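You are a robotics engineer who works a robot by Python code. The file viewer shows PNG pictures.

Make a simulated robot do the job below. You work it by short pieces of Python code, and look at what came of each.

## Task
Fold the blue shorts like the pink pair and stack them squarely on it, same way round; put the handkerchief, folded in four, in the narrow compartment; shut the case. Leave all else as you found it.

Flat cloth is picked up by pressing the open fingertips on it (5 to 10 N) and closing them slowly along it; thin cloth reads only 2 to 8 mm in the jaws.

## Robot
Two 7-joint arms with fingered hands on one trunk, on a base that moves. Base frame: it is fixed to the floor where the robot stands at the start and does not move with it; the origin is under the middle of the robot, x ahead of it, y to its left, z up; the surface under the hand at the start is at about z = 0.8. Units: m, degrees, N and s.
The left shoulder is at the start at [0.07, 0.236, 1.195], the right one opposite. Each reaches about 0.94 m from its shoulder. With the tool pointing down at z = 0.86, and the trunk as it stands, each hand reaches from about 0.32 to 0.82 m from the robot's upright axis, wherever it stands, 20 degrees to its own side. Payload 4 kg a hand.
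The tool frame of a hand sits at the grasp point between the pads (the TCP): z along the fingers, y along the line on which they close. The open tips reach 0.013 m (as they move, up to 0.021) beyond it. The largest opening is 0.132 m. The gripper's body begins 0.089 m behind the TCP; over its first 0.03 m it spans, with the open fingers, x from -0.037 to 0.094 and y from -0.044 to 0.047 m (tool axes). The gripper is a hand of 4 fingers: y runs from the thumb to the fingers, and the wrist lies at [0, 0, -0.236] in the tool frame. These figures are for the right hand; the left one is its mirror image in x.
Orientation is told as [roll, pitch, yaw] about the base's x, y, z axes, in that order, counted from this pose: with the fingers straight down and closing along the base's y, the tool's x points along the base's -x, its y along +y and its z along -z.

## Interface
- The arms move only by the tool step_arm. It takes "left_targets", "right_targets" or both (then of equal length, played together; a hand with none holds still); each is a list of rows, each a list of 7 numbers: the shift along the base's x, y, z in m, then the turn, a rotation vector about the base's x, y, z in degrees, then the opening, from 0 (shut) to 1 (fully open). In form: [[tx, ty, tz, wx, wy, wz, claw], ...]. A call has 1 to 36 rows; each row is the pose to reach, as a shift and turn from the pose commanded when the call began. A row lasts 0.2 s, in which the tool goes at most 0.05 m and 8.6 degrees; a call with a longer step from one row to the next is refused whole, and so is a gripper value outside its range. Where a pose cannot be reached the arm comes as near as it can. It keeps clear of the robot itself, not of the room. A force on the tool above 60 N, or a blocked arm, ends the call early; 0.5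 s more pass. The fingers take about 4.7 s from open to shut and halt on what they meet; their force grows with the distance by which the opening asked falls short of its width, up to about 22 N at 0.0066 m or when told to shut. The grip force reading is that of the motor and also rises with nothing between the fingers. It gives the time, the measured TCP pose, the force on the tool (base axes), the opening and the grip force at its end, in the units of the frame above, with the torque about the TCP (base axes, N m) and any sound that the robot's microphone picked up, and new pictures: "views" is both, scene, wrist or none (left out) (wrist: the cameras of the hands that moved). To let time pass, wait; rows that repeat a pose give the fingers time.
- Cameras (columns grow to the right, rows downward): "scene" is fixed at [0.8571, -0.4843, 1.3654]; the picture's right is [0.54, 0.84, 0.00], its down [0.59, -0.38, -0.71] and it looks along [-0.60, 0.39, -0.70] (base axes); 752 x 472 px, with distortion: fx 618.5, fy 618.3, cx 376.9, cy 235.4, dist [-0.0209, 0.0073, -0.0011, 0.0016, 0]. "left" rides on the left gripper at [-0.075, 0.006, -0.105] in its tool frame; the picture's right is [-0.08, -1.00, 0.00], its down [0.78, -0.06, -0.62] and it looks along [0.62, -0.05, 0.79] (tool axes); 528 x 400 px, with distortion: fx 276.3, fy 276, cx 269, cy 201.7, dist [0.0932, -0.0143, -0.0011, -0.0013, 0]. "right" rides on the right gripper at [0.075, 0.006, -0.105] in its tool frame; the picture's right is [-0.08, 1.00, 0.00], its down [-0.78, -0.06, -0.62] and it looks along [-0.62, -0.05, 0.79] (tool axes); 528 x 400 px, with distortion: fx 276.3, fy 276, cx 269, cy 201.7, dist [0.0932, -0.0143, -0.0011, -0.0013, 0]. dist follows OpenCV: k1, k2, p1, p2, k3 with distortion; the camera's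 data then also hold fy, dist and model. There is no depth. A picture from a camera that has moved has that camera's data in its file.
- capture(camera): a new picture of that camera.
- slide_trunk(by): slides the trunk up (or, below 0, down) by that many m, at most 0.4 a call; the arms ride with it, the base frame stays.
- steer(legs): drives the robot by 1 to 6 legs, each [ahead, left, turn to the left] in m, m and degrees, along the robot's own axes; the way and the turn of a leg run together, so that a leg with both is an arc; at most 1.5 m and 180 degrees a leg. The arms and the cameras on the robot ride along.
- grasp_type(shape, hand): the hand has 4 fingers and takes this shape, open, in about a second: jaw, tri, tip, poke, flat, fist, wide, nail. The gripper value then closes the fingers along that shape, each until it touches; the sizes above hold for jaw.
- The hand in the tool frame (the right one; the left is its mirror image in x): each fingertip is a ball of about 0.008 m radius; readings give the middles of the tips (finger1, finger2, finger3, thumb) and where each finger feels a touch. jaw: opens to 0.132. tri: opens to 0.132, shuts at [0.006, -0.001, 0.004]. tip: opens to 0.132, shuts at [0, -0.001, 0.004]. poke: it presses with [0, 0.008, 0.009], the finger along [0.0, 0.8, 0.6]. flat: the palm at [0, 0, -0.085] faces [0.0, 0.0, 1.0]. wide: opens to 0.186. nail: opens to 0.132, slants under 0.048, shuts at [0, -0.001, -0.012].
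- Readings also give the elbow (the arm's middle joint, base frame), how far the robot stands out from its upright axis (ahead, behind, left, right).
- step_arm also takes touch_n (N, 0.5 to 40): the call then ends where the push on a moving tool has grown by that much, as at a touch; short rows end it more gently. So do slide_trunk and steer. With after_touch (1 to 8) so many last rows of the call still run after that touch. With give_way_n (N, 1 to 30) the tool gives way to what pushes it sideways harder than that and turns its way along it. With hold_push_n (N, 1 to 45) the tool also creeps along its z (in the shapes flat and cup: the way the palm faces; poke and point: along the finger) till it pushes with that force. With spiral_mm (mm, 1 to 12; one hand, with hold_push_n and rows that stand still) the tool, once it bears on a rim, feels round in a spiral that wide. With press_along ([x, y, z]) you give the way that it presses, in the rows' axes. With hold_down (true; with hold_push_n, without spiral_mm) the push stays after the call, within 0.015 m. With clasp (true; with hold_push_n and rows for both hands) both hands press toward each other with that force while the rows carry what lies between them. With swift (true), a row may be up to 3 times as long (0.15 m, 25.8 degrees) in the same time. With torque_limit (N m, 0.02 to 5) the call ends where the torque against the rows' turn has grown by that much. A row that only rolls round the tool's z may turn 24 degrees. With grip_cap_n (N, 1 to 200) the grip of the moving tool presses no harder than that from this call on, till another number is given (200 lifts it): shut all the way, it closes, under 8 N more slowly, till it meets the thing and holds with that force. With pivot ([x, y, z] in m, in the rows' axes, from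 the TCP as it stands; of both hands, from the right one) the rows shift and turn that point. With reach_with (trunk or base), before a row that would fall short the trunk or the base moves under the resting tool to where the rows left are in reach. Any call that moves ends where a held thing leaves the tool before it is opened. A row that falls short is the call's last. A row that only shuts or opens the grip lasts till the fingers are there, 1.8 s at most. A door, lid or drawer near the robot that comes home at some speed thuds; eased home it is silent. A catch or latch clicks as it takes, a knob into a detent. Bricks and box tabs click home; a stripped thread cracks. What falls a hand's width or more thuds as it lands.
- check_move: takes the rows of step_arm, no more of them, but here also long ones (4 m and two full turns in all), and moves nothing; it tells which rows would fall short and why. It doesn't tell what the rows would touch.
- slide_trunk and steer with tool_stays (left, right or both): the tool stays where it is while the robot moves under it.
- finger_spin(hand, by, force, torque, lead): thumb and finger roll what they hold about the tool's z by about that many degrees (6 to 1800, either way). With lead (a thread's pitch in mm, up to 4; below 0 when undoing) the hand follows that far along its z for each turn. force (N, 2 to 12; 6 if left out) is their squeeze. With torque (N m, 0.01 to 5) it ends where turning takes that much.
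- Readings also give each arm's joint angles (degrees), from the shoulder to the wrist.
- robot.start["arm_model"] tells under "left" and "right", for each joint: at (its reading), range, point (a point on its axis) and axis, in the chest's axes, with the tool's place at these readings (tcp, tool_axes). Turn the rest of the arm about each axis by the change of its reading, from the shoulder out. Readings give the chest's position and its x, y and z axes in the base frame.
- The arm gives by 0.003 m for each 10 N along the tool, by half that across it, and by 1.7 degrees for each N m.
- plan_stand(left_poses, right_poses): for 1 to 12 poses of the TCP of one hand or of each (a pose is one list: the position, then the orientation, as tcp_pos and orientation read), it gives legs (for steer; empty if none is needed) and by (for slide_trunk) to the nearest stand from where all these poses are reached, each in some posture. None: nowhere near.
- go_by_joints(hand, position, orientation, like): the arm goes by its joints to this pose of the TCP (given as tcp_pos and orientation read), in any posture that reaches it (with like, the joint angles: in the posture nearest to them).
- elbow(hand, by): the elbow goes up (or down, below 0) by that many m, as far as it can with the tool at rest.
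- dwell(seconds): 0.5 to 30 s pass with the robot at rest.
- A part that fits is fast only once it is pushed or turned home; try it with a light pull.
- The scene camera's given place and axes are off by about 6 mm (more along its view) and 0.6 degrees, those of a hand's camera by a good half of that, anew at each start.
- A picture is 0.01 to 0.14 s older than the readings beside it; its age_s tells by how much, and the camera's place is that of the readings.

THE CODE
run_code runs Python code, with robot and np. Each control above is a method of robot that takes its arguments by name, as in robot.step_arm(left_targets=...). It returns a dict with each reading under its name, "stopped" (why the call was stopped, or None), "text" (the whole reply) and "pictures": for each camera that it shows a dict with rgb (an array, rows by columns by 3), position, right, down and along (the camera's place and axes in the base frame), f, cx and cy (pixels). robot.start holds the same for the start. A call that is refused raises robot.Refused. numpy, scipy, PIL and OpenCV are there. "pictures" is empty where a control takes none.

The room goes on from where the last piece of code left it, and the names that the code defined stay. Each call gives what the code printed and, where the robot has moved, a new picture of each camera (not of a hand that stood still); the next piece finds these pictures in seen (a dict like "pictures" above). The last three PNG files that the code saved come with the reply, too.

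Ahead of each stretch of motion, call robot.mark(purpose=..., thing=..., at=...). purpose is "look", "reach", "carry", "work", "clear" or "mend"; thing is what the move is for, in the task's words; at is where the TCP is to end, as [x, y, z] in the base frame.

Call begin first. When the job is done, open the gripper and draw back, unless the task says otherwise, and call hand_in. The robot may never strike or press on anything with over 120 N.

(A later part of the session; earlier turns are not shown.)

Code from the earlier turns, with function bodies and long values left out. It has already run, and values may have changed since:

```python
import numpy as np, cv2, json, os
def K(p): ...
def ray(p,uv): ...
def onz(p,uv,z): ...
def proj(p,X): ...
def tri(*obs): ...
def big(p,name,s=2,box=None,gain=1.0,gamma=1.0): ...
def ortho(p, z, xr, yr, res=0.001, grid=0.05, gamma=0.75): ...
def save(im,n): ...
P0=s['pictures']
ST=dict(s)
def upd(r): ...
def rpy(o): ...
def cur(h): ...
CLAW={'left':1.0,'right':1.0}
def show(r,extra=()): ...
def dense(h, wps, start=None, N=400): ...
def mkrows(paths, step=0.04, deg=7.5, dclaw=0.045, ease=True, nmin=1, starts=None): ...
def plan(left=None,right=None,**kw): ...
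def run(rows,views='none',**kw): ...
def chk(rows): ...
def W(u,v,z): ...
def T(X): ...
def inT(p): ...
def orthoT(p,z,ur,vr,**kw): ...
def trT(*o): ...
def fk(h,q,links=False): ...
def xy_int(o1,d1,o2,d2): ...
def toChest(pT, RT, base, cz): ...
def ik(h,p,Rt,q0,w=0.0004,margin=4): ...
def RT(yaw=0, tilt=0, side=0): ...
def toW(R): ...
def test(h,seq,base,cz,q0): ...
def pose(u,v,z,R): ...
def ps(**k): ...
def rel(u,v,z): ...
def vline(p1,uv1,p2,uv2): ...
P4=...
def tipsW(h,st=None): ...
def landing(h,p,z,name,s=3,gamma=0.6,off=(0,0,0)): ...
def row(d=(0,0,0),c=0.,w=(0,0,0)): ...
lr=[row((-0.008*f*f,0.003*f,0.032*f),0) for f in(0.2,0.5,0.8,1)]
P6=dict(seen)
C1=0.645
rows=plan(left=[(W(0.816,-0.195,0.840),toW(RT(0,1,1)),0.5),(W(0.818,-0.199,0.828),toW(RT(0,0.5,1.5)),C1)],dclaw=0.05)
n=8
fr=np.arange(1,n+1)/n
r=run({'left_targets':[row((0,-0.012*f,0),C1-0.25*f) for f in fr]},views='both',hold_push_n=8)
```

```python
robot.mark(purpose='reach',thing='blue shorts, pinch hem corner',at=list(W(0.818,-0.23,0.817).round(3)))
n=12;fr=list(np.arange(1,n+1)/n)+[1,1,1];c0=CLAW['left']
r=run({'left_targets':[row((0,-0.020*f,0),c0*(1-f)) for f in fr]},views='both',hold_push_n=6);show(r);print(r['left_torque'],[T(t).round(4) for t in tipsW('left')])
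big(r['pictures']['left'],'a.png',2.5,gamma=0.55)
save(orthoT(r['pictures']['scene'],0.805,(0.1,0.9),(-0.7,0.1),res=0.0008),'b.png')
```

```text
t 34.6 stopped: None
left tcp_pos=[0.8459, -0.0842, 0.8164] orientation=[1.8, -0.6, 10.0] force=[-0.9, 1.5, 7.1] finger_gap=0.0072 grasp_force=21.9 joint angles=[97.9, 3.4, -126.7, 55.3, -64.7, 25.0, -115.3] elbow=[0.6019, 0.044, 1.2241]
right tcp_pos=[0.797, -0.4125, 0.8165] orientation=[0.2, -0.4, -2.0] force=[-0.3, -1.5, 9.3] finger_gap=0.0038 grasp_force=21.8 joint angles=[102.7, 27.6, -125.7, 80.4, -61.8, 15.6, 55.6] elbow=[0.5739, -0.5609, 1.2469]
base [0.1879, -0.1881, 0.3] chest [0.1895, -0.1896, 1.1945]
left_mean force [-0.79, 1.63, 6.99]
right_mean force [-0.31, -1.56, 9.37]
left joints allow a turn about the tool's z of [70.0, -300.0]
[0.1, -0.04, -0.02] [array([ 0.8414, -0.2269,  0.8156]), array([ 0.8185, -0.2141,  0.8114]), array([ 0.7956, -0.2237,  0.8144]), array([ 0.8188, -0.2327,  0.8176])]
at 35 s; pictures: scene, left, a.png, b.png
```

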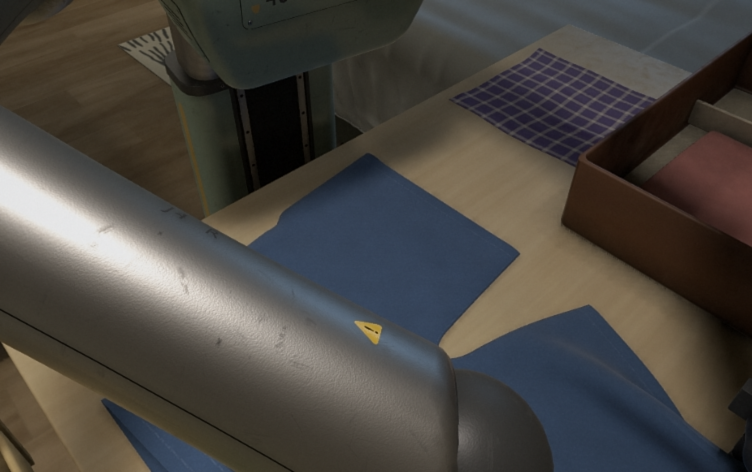

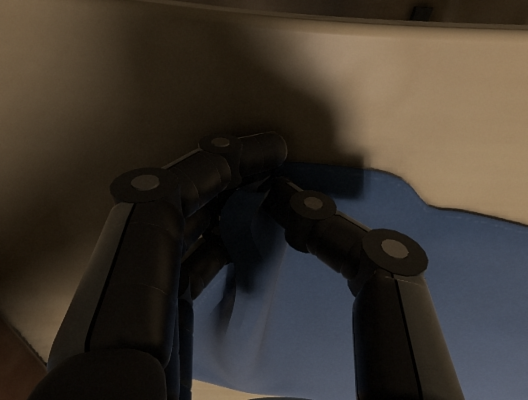

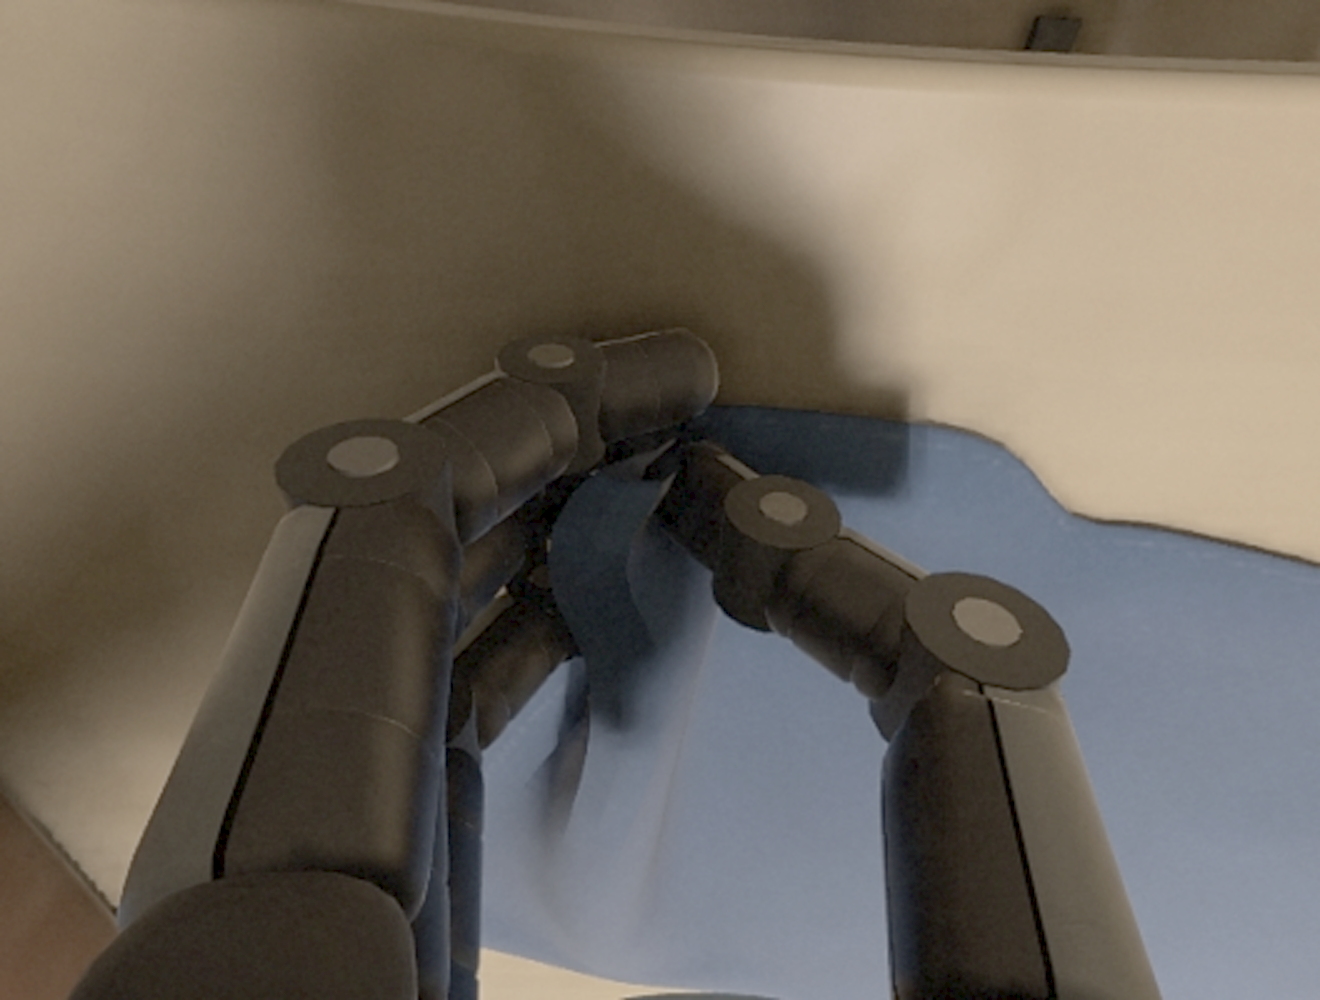

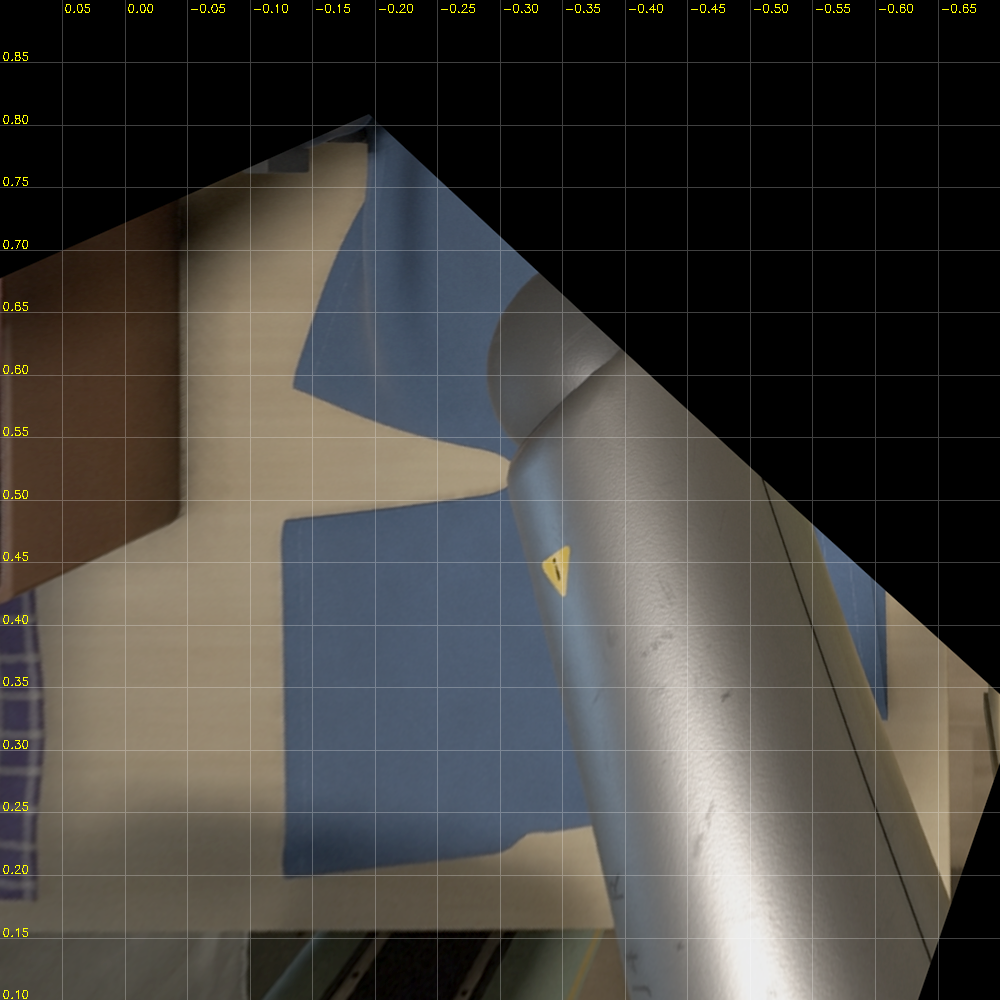

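```python
UC=0.519;Z0=0.817
def arcpt(R,ang,p=1.4,v=0):
    c,sn=np.cos(np.radians(ang)),np.sin(np.radians(ang));k=R/(abs(c)**p+abs(sn)**p)**(1/p)
    return W(UC+k*c,v,Z0+k*sn)
angs=[12,30,50,68,82]
Lw=[(arcpt(0.292,a,1.5,-0.223+0.003*a/82),toW(RT(0,20*a/90,0)),0) for a in angs]
Rw=[(arcpt(0.190,a,1.5,-0.54),toW(RT(-12+12*a/90,20*a/90,0)),0) for a in angs]
print([T(w[0]).round(3) for w in Lw]);print([T(w[0]).round(3) for w in Rw])
rows=plan(left=Lw,right=Rw,step=0.025);print(len(rows['left_targets']));chk(rows)
qL=ST['left_joint angles'];qR=ST['right_joint angles']
for base in[(-0.12,-0.22,-10),(-0.2,-0.22,-10),(-0.15,-0.22,-25),(-0.2,-0.22,-25),(-0.18,-0.36,-10)]:
    print(base)
    test('left',[((0.55,-0.223,1.09),RT(0,20)),((0.22,-0.223,0.83),RT(0,40))],base,1.195,qL)
    test('right',[((0.54,-0.54,1.0),RT(0,20)),((0.325,-0.54,0.83),RT(10,40))],base,1.195,qR)
```

```text
[array([ 0.793, -0.223,  0.875]), array([ 0.748, -0.222,  0.949]), array([ 0.687, -0.221,  1.017]), array([ 0.62 , -0.221,  1.068]), array([ 0.559, -0.22 ,  1.099])]
[array([ 0.698, -0.54 ,  0.855]), array([ 0.668, -0.54 ,  0.903]), array([ 0.628, -0.54 ,  0.947]), array([ 0.585, -0.54 ,  0.98 ]), array([ 0.545, -0.54 ,  1.001])]
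17
every row is in reach
left fingertips at the last pose, as now bent (base frame): [[0.609, -0.114, 1.103], [0.587, -0.105, 1.092], [0.566, -0.118, 1.087], [0.588, -0.124, 1.097]]
right fingertips at the last pose, as now bent (base frame): [[0.609, -0.438, 0.988], [0.63, -0.424, 0.992], [0.652, -0.434, 1.003], [0.631, -0.44, 0.997]]
(-0.12, -0.22, -10)
left [ 0.55 -0.22  1.09] err 0.000 0.0 [ 126.   15. -116.   80.  -74.   18. -107.] elbow [0.35 0.3  1.39]
left [ 0.22 -0.22  0.83] err 0.012 7.4 [ 110.  -19. -125.  140.  -80.  -27.  -12.] elbow [0.37 0.1  1.29]
right [ 0.54 -0.54  1.  ] err 0.000 0.0 [ 115.   29. -118.   78.  -64.   12.   42.] elbow [ 0.36 -0.37  1.32]
right [ 0.32 -0.54  0.83] err 0.000 0.0 [ 100.   65. -132.  134.  -28.  -47.   23.] elbow [ 0.24 -0.54  1.21]
(-0.2, -0.22, -10)
left [ 0.55 -0.22  1.09] err 0.000 0.0 [ 120.    5. -122.   53.  -74.   24. -123.] elbow [0.38 0.24 1.36]
left [ 0.22 -0.22  0.83] err 0.000 0.0 [ 109.  -17. -132.  132.  -80.  -33.  -19.] elbow [0.38 0.12 1.28]
right [ 0.54 -0.54  1.  ] err 0.000 0.0 [ 111.   13. -126.   49.  -60.   26.   33.] elbow [ 0.39 -0.28  1.3 ]
right [ 0.32 -0.54  0.83] err 0.000 0.0 [ 102.   54. -130.  121.  -30.  -38.   30.] elbow [ 0.29 -0.5   1.22]
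(-0.15, -0.22, -25)
left [ 0.55 -0.22  1.09] err 0.000 0.0 [ 132.   35. -123.   90.  -78.   14. -105.] elbow [0.3  0.41 1.38]
left [ 0.22 -0.22  0.83] err 0.017 5.6 [ 109.  -19. -134.  140.  -80.  -21.    3.] elbow [0.38 0.1  1.28]
right [ 0.54 -0.54  1.  ] err 0.000 0.0 [ 109.   -5. -124.   42.  -59.   31.   32.] elbow [ 0.4  -0.17  1.29]
right [ 0.32 -0.54  0.83] err 0.000 0.0 [  99.   37. -127.  119.  -29.  -37.   30.] elbow [ 0.36 -0.42  1.23]
(-0.2, -0.22, -25)
left [ 0.55 -0.22  1.09] err 0.000 0.0 [ 129.   30. -126.   77.  -76.   17. -114.] elbow [0.32 0.39 1.38]
left [ 0.22 -0.22  0.83] err 0.006 1.4 [ 109.  -17. -140.  140.  -80.  -29.    2.] elbow [0.38 0.12 1.28]
right [ 0.54 -0.54  1.  ] err 0.006 2.7 [ 103.  -17. -143.   20.  -47.   48.   38.] elbow [ 0.39 -0.12  1.25]
right [ 0.32 -0.54  0.83] err 0.000 0.0 [ 103.   29. -131.  109.  -26.  -30.   34.] elbow [ 0.38 -0.38  1.25]
(-0.18, -0.36, -10)
left [ 0.55 -0.22  1.09] err 0.000 0.0 [ 127.   28. -123.   76.  -72.   18. -124.] elbow [0.33 0.38 1.37]
left [ 0.22 -0.22  0.83] err 0.036 7.5 [ 105.   -5. -143.  140.  -80.  -40.  -19.] elbow [0.41 0.19 1.26]
right [ 0.54 -0.54  1.  ] err 0.000 0.0 [ 113.    4. -121.   58.  -62.   20.   49.] elbow [ 0.39 -0.23  1.32]
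right [ 0.32 -0.54  0.83] err 0.000 0.0 [  99.   27. -124.  124.  -52.  -48.   68.] elbow [ 0.39 -0.37  1.23]
at 35 s; pictures: scene
```

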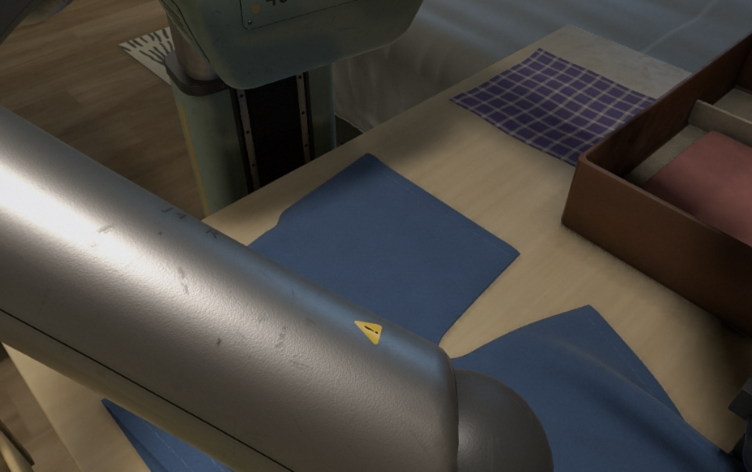

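```python
robot.mark(purpose='work',thing='blue shorts, fold leg on leg',at=list(Lw[-1][0].round(3)))
r=run(rows,views='both');show(r)
P7=r['pictures']
big(P7['left'],'a.png',2,gamma=0.6);big(P7['right'],'b.png',2,gamma=0.6)
```

```text
t 36.1 stopped: stopped in row 6 (right hand): the held thing left the tool; the commanded pose is now the measured one
left tcp_pos=[0.7883, -0.0871, 0.9262] orientation=[-0.3, -5.6, 10.0] force=[-0.4, -0.4, -0.2] finger_gap=0.0042 grasp_force=22.2 joint angles=[111.5, 17.2, -116.1, 86.4, -70.2, 16.1, -101.9] elbow=[0.5758, 0.1248, 1.3061]
right tcp_pos=[0.7604, -0.414, 0.8862] orientation=[0.9, -5.3, 1.3] force=[-0.1, 0.0, 0.1] finger_gap=0.0 grasp_force=22.5 joint angles=[111.8, 37.1, -121.9, 98.9, -65.7, 9.9, 59.2] elbow=[0.5371, -0.611, 1.2879]
base [0.1879, -0.1881, 0.3] chest [0.1898, -0.1899, 1.1944]
left joints allow a turn about the tool's z of [80.0, -280.0]
right joints allow a turn about the tool's z of [120.0, -240.0]
stopped in row 6 (right hand) the held thing left the tool; the commanded pose is now the measured one
at 36 s; pictures: scene, right, left, a.png, b.png
```

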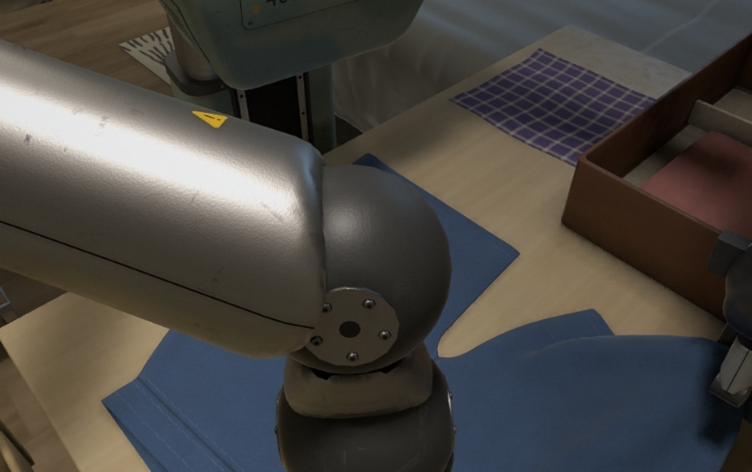

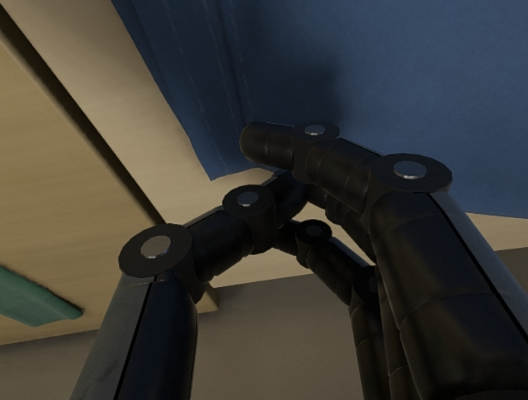

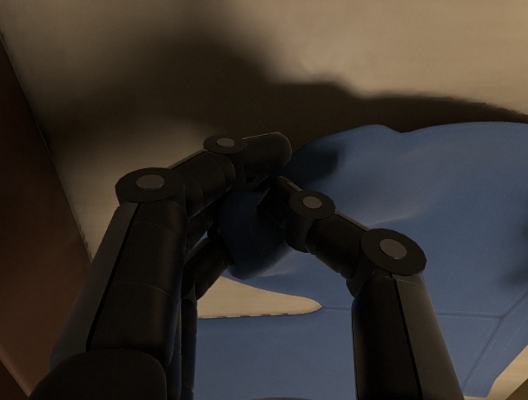

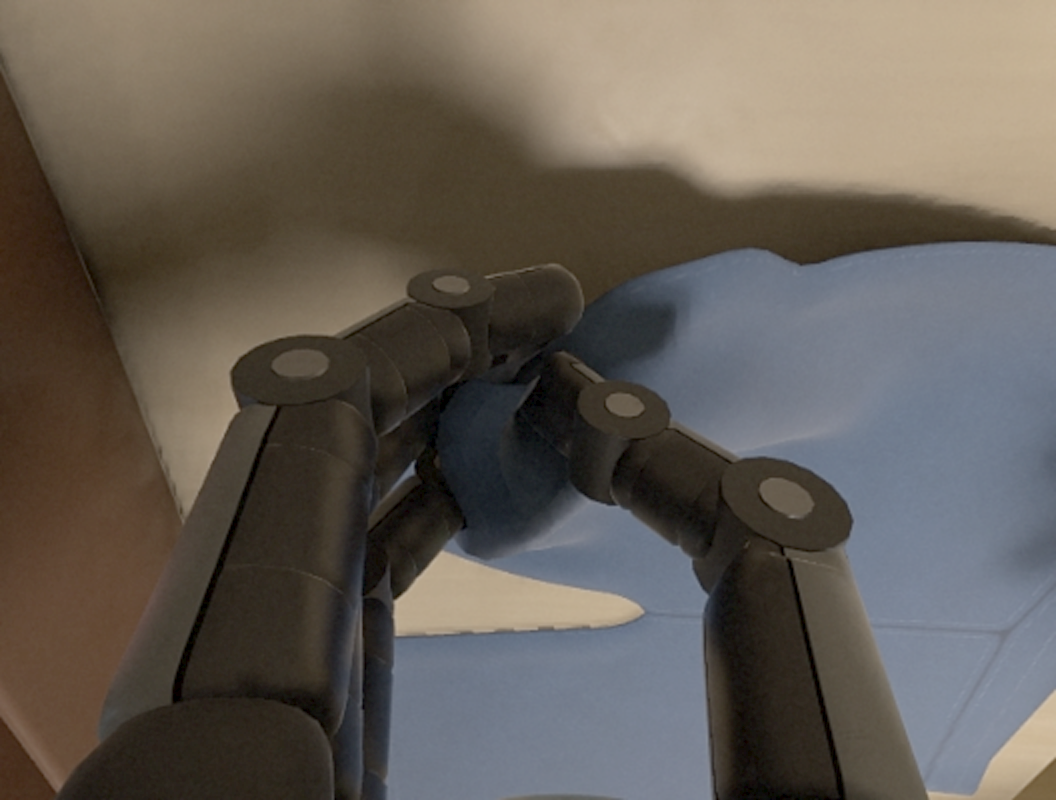

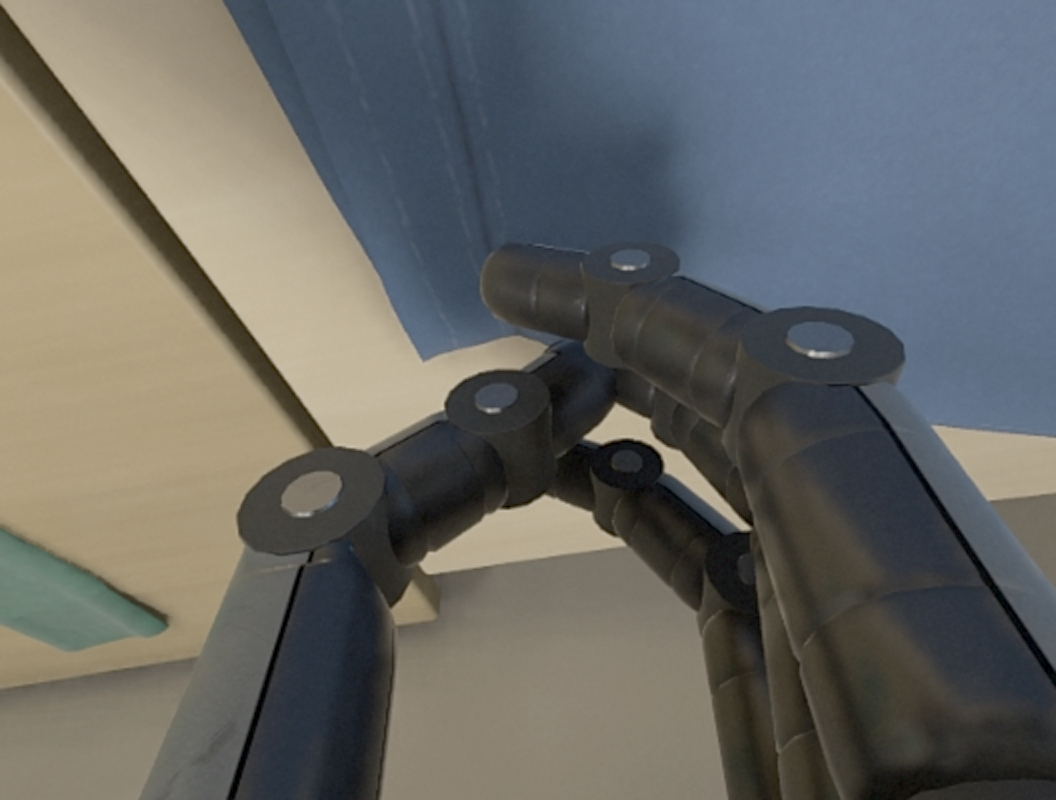

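```python
print(ST['left_fingertips'],ST['right_fingertips'])
save(orthoT(P7['right'],0.808,(0.55,0.9),(-0.75,-0.3),res=0.0004,gamma=0.6),'a.png')
save(orthoT(P7['left'],0.808,(0.2,0.95),(-0.75,-0.05),res=0.0007,gamma=0.6),'b.png')
print(T(onz(P7['right'],(211,180),0.808)),T(onz(P7['right'],(211,180),0.82)))
print(T(np.array(ST['left_tcp_pos'])),T(np.array(ST['right_tcp_pos'])))
```

```text
[[-0.0232, 0.002, 0.0008], [0.0004, 0.0151, 0.0056], [0.023, 0.0039, 0.0016], [-0.0003, -0.0033, -0.0008]] [[0.0226, -0.0039, -0.0004], [0.0004, 0.0132, 0.0074], [-0.0231, -0.0028, -0.0001], [-0.0005, 0.0053, -0.0029]]
[ 0.72221923 -0.59636177  0.808     ] [ 0.71350066 -0.591321    0.82      ]
[ 0.7611992  -0.22266361  0.9262    ] [ 0.67695747 -0.53975248  0.8862    ]
at 36 s; pictures: a.png, b.png
```

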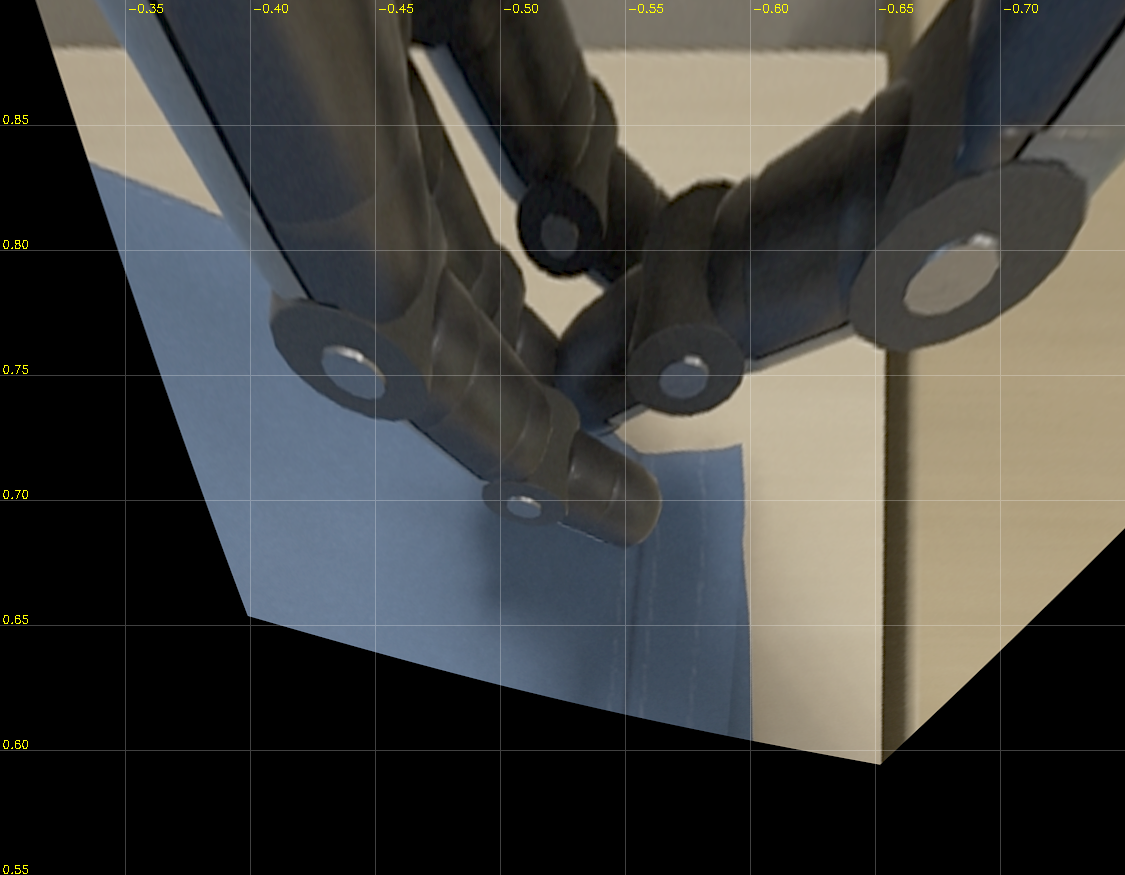

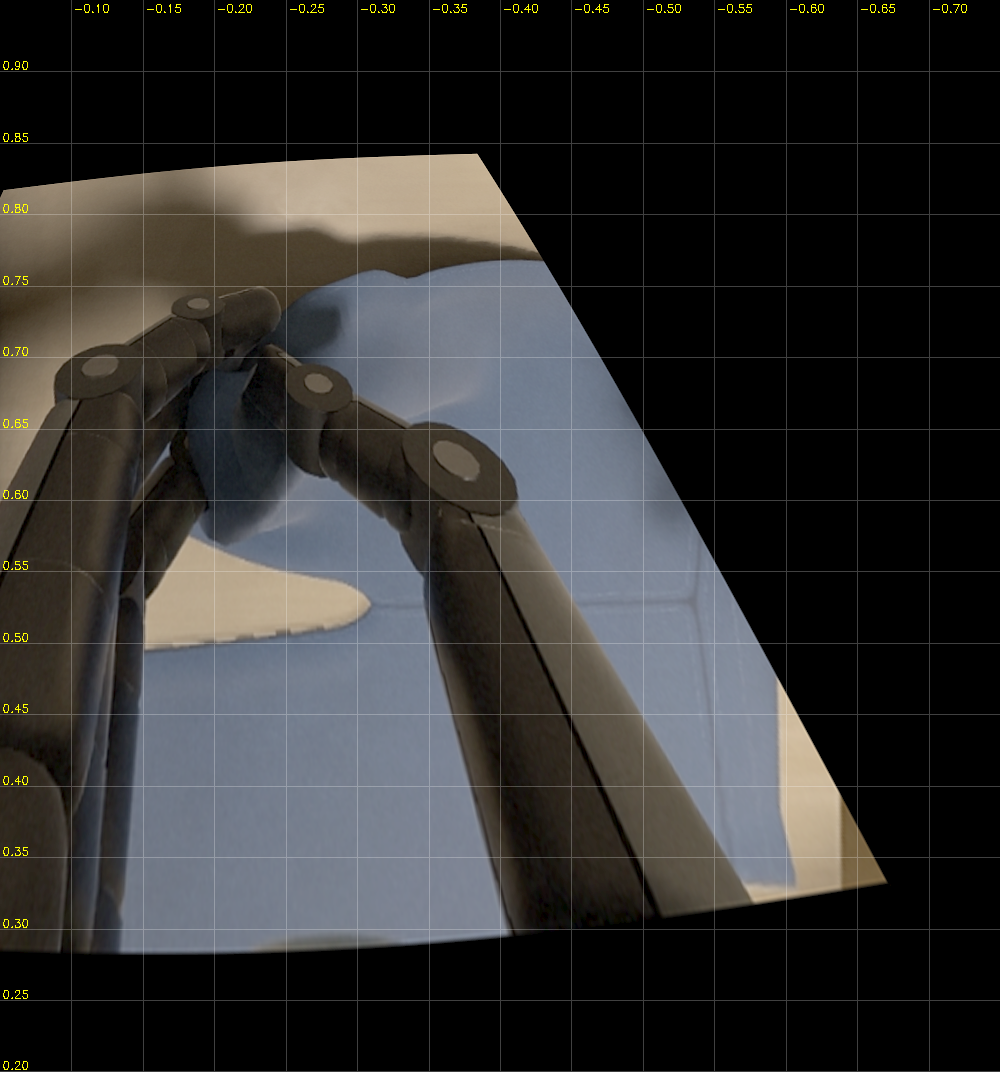

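```python
C2=0.52
robot.mark(purpose='mend',thing='blue shorts, waist corner again',at=list(W(0.708,-0.544,0.817).round(3)))
rows=plan(left=[(W(0.768,-0.228,0.91),toW(RT(0,5)),0),(W(0.775,-0.232,0.89),toW(RT(0,4)),0)],
          right=[(W(0.698,-0.543,0.872),toW(RT(-11,2)),0.40),(W(0.708,-0.544,0.838),toW(RT(-12,0)),C2)],dclaw=0.038)
r=run(rows,views='wrist');show(r)
landing('right',r['pictures']['right'],0.806,'a.png',s=2.5)
```

```text
t 39.9 stopped: None
left tcp_pos=[0.8041, -0.0933, 0.8893] orientation=[0.4, -4.0, 9.9] force=[0.3, 0.1, -0.2] finger_gap=0.0042 grasp_force=22.6 joint angles=[107.2, 13.5, -118.2, 79.1, -68.5, 16.7, -104.8] elbow=[0.588, 0.1028, 1.282]
right tcp_pos=[0.7926, -0.4131, 0.8374] orientation=[0.1, -0.2, -1.9] force=[-0.2, 0.0, 0.3] finger_gap=0.0653 grasp_force=0.1 joint angles=[104.2, 29.3, -123.1, 82.7, -65.3, 15.2, 55.4] elbow=[0.569, -0.57, 1.2558]
base [0.1879, -0.1881, 0.3] chest [0.1917, -0.1896, 1.1943]
left joints allow a turn about the tool's z of [80.0, -280.0]
right joints allow a turn about the tool's z of [120.0, -240.0]
at 40 s; pictures: scene, right, left, a.png
```

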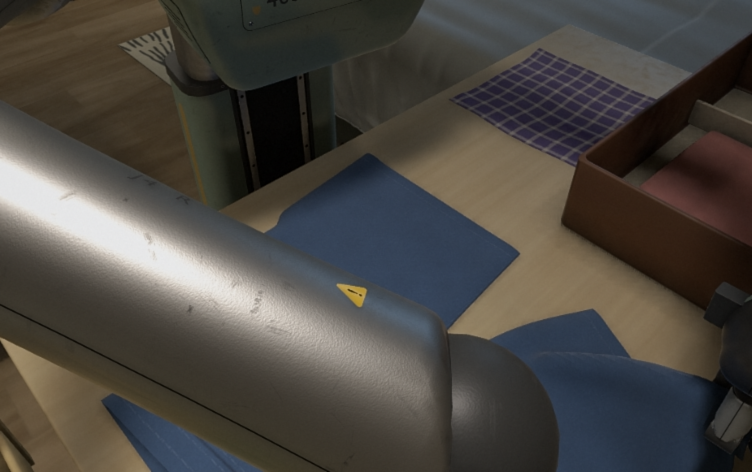

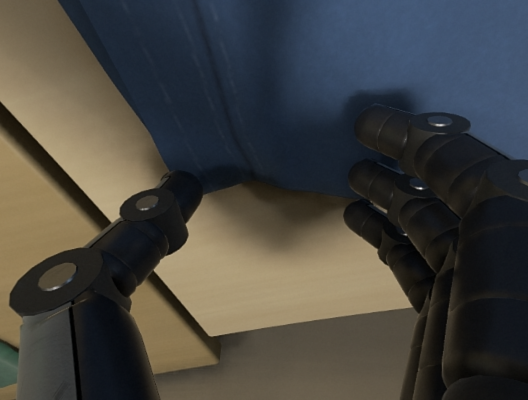

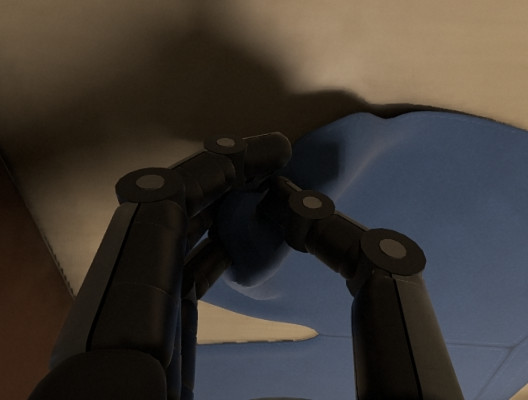

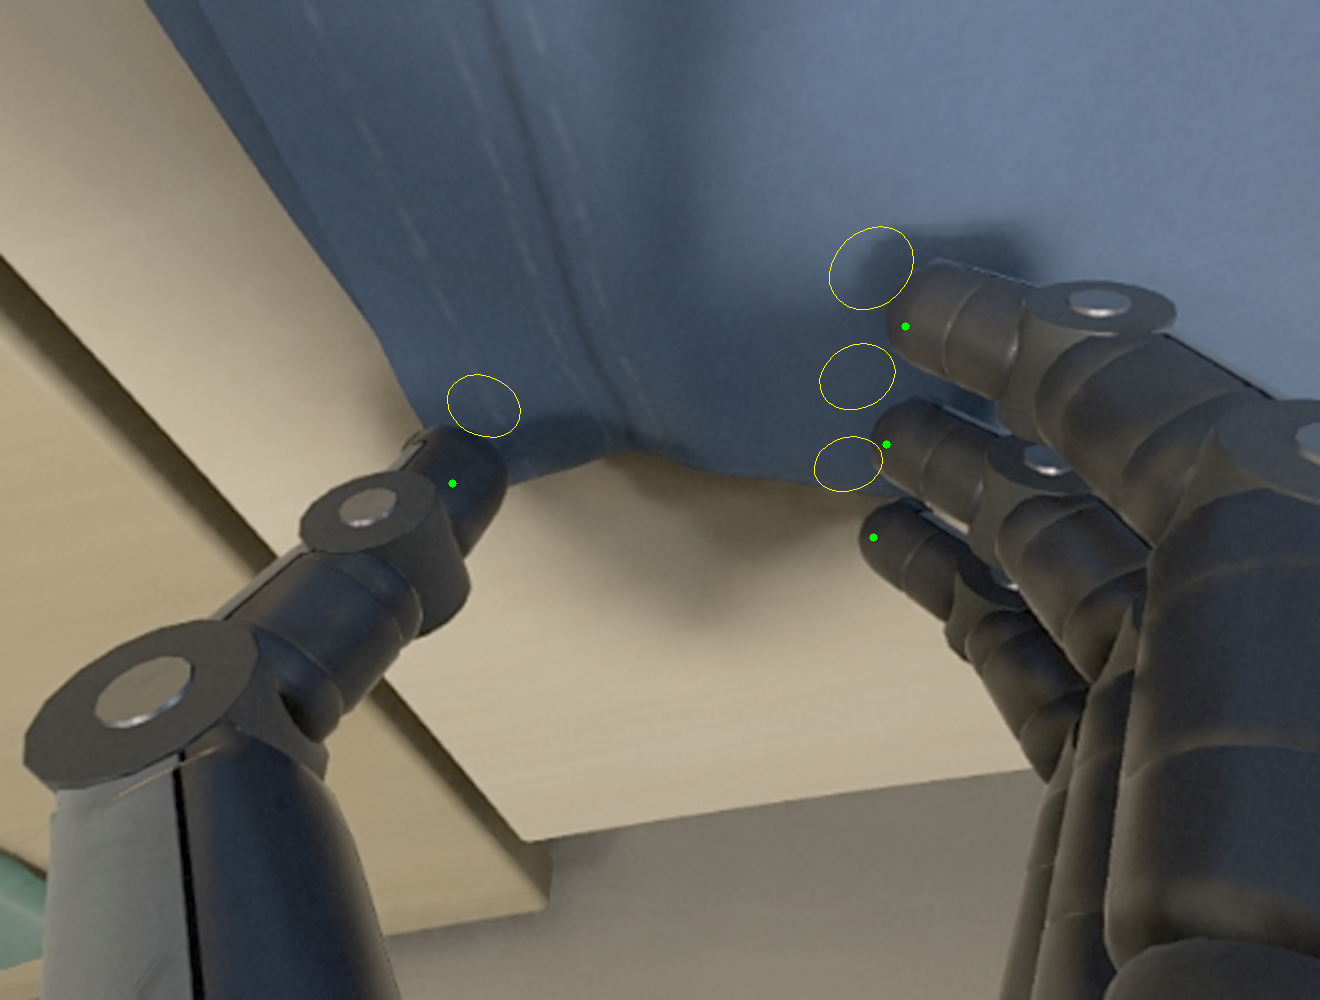

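```python
robot.mark(purpose='mend',thing='blue shorts, pinch waist corner',at=list(W(0.71,-0.52,0.817).round(3)))
r=run({'right_targets':[row((-0.004*min(1,(i+1)/3),0,0),C2) for i in range(10)]},views='wrist',hold_push_n=8);show(r);print(r['right_torque'],[T(t).round(4) for t in tipsW('right')])
big(r['pictures']['right'],'a.png',2,gamma=0.55)
n=15;fr=list(np.arange(1,n+1)/n)+[1,1,1]
r=run({'right_targets':[row((0.026*f*np.sin(np.radians(12)),0.026*f,0),C2*(1-f)) for f in fr]},views='wrist',hold_push_n=7,grip_cap_n=14);show(r);print(r['right_fingertips'],r['left_fingertips'])
big(r['pictures']['right'],'b.png',2.5,gamma=0.55)
```

```text
t 42.4 stopped: None
left tcp_pos=[0.8041, -0.0932, 0.8896] orientation=[0.3, -4.0, 9.9] force=[0.1, 0.0, -0.4] finger_gap=0.0042 grasp_force=21.9 joint angles=[107.2, 13.3, -118.3, 78.8, -68.4, 16.8, -104.9] elbow=[0.5879, 0.1019, 1.282]
right tcp_pos=[0.7889, -0.4129, 0.8174] orientation=[0.1, -0.3, -1.9] force=[-1.1, -0.7, 9.4] finger_gap=0.0685 grasp_force=0.1 joint angles=[101.9, 29.3, -123.2, 82.3, -63.8, 13.4, 55.5] elbow=[0.571, -0.569, 1.243]
base [0.1879, -0.1881, 0.3] chest [0.1902, -0.1894, 1.1945]
left_mean force [0.12, 0.05, -0.31]
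right_mean force [-0.45, -0.48, 4.5]
right joints allow a turn about the tool's z of [120.0, -240.0]
[-0.18, -0.02, -0.01] [array([ 0.6923, -0.4975,  0.8117]), array([ 0.7134, -0.5021,  0.812 ]), array([ 0.7366, -0.5074,  0.813 ]), array([ 0.6959, -0.5866,  0.8133])]
t 46.5 stopped: None
left tcp_pos=[0.8042, -0.0932, 0.8898] orientation=[0.3, -4.0, 9.9] force=[0.3, -0.2, -0.3] finger_gap=0.0042 grasp_force=21.9 joint angles=[107.2, 13.3, -118.3, 78.9, -68.4, 16.8, -104.9] elbow=[0.5879, 0.1019, 1.282]
right tcp_pos=[0.7897, -0.3876, 0.8162] orientation=[-0.1, 0.0, -2.0] force=[-1.6, -1.5, 8.2] finger_gap=0.0101 grasp_force=14.3 joint angles=[101.0, 26.2, -121.8, 81.2, -64.7, 13.5, 57.5] elbow=[0.5789, -0.552, 1.2401]
base [0.1879, -0.1881, 0.3] chest [0.1904, -0.1894, 1.1944]
left_mean force [0.33, -0.06, -0.29]
right_mean force [-0.98, -2.05, 7.81]
right joints allow a turn about the tool's z of [120.0, -240.0]
[[0.0233, 0.0075, 0.0037], [0.0003, 0.0133, 0.004], [-0.0233, 0.0078, 0.0038], [0.0003, -0.0078, 0.0007]] [[-0.0229, 0.0005, 0.0008], [0.0004, 0.0151, 0.0056], [0.0232, 0.0031, 0.0022], [-0.0003, -0.0033, -0.0008]]
at 46 s; pictures: scene, right, a.png, b.png
```

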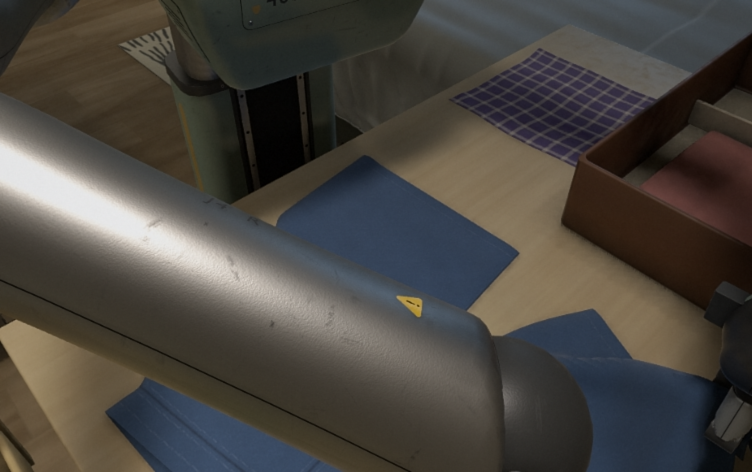

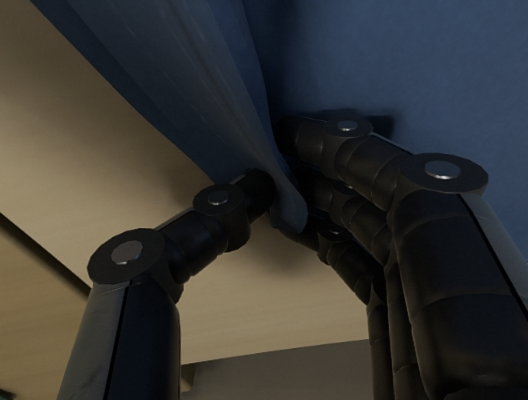

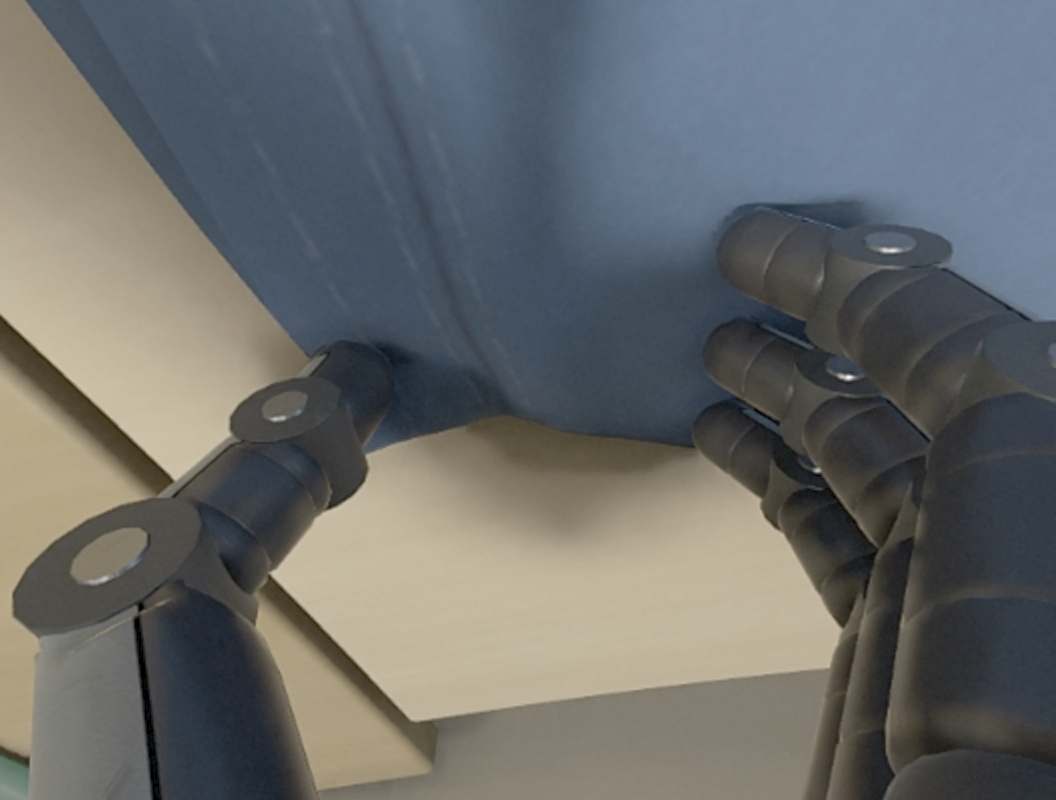

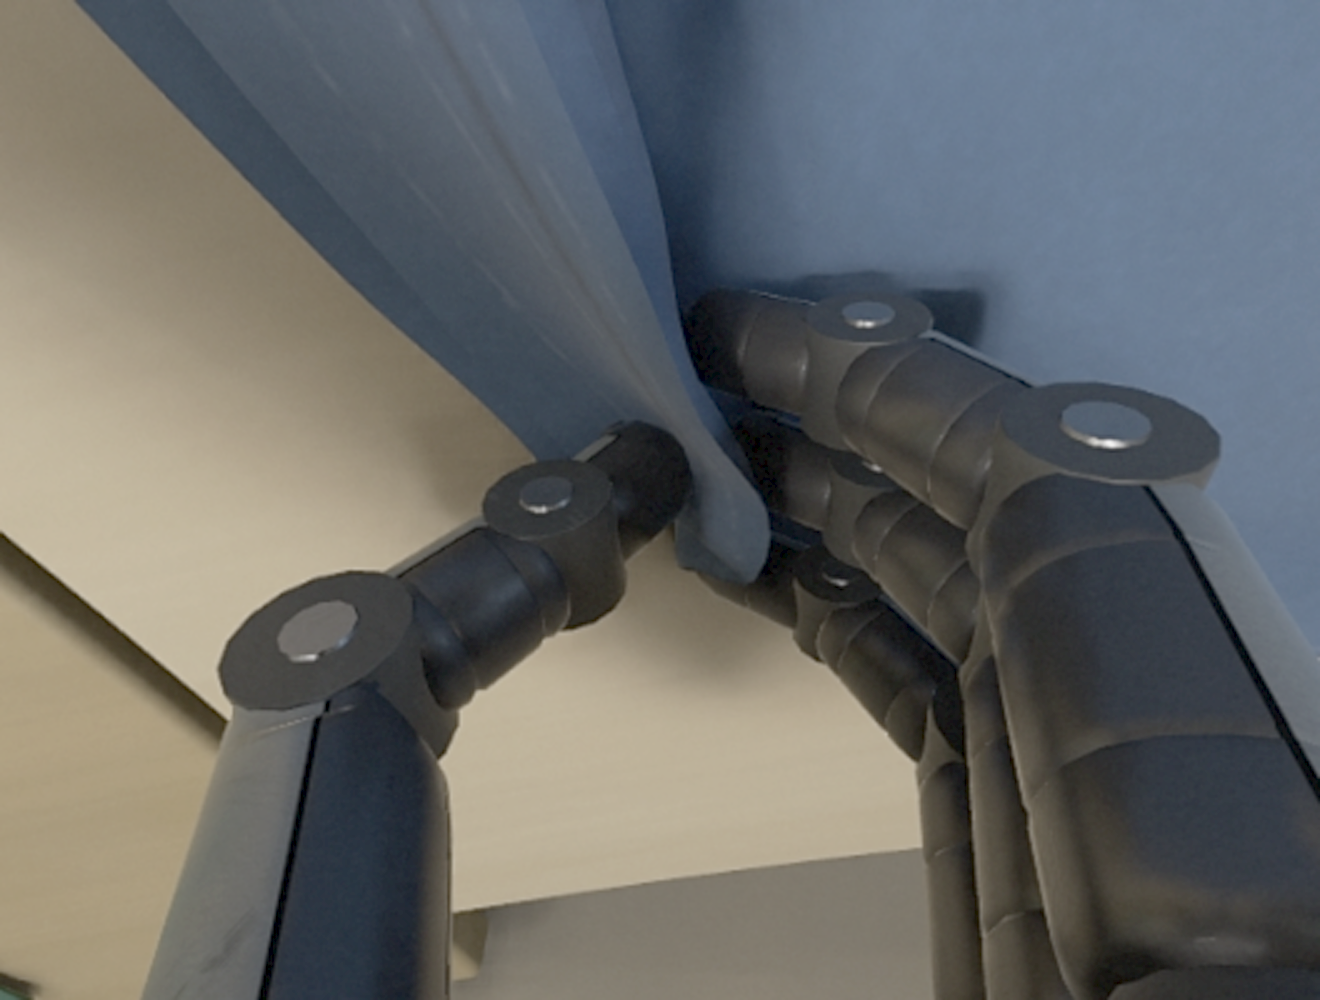

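```python
UC=0.524
angs=[(20,12),(34,30),(51,50),(68,68),(82,82)]
Lw=[(arcpt(0.285,a,1.5,-0.233),toW(RT(0,4+16*a/90,0)),0) for a,_ in angs]
Rw=[(arcpt(0.183,a,1.5,-0.514),toW(RT(-12+12*a/90,20*a/90,0)),0) for _,a in angs]
Lw[0]=(W(0.769,-0.233,0.903),toW(RT(0,6)),0)
print([round(np.linalg.norm(a[0]-b[0]),3) for a,b in zip(Lw,Rw)])
rows=plan(left=Lw,right=Rw,step=0.02);print(len(rows['left_targets']));c=chk(rows)
if 'every row is in reach' in c['text']:
    robot.mark(purpose='work',thing='blue shorts, fold leg on leg',at=list(Lw[-1][0].round(3)))
    r=run(rows,views='both');show(r)
    P8=r['pictures']
    big(P8['left'],'a.png',2,gamma=0.6);big(P8['right'],'b.png',2,gamma=0.6)
```

```text
[np.float64(0.295), np.float64(0.296), np.float64(0.295), np.float64(0.296), np.float64(0.298)]
18
every row is in reach
left fingertips at the last pose, as now bent (base frame): [[0.616, -0.127, 1.099], [0.594, -0.117, 1.087], [0.573, -0.133, 1.083], [0.595, -0.135, 1.093]]
right fingertips at the last pose, as now bent (base frame): [[0.608, -0.405, 0.981], [0.629, -0.397, 0.987], [0.651, -0.398, 0.995], [0.631, -0.418, 0.99]]
t 51.3 stopped: None
left tcp_pos=[0.5937, -0.1325, 1.0927] orientation=[-0.1, -18.3, 9.8] force=[0.6, 0.1, -0.9] finger_gap=0.002 grasp_force=22.0 joint angles=[142.4, 19.3, -101.8, 129.2, -71.9, 25.8, -61.0] elbow=[0.4661, 0.1341, 1.459]
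right tcp_pos=[0.6294, -0.4099, 0.9915] orientation=[0.4, -18.0, 9.0] force=[0.0, 0.1, -0.7] finger_gap=0.0016 grasp_force=14.3 joint angles=[131.2, 54.6, -115.9, 139.3, -72.7, 4.1, 74.1] elbow=[0.4371, -0.6899, 1.332]
base [0.1879, -0.1881, 0.3] chest [0.1897, -0.19, 1.1945]
left joints allow a turn about the tool's z of [110.0, -230.0]
right joints allow a turn about the tool's z of [90.0, -240.0]
at 51 s; pictures: scene, right, left, a.png, b.png
```

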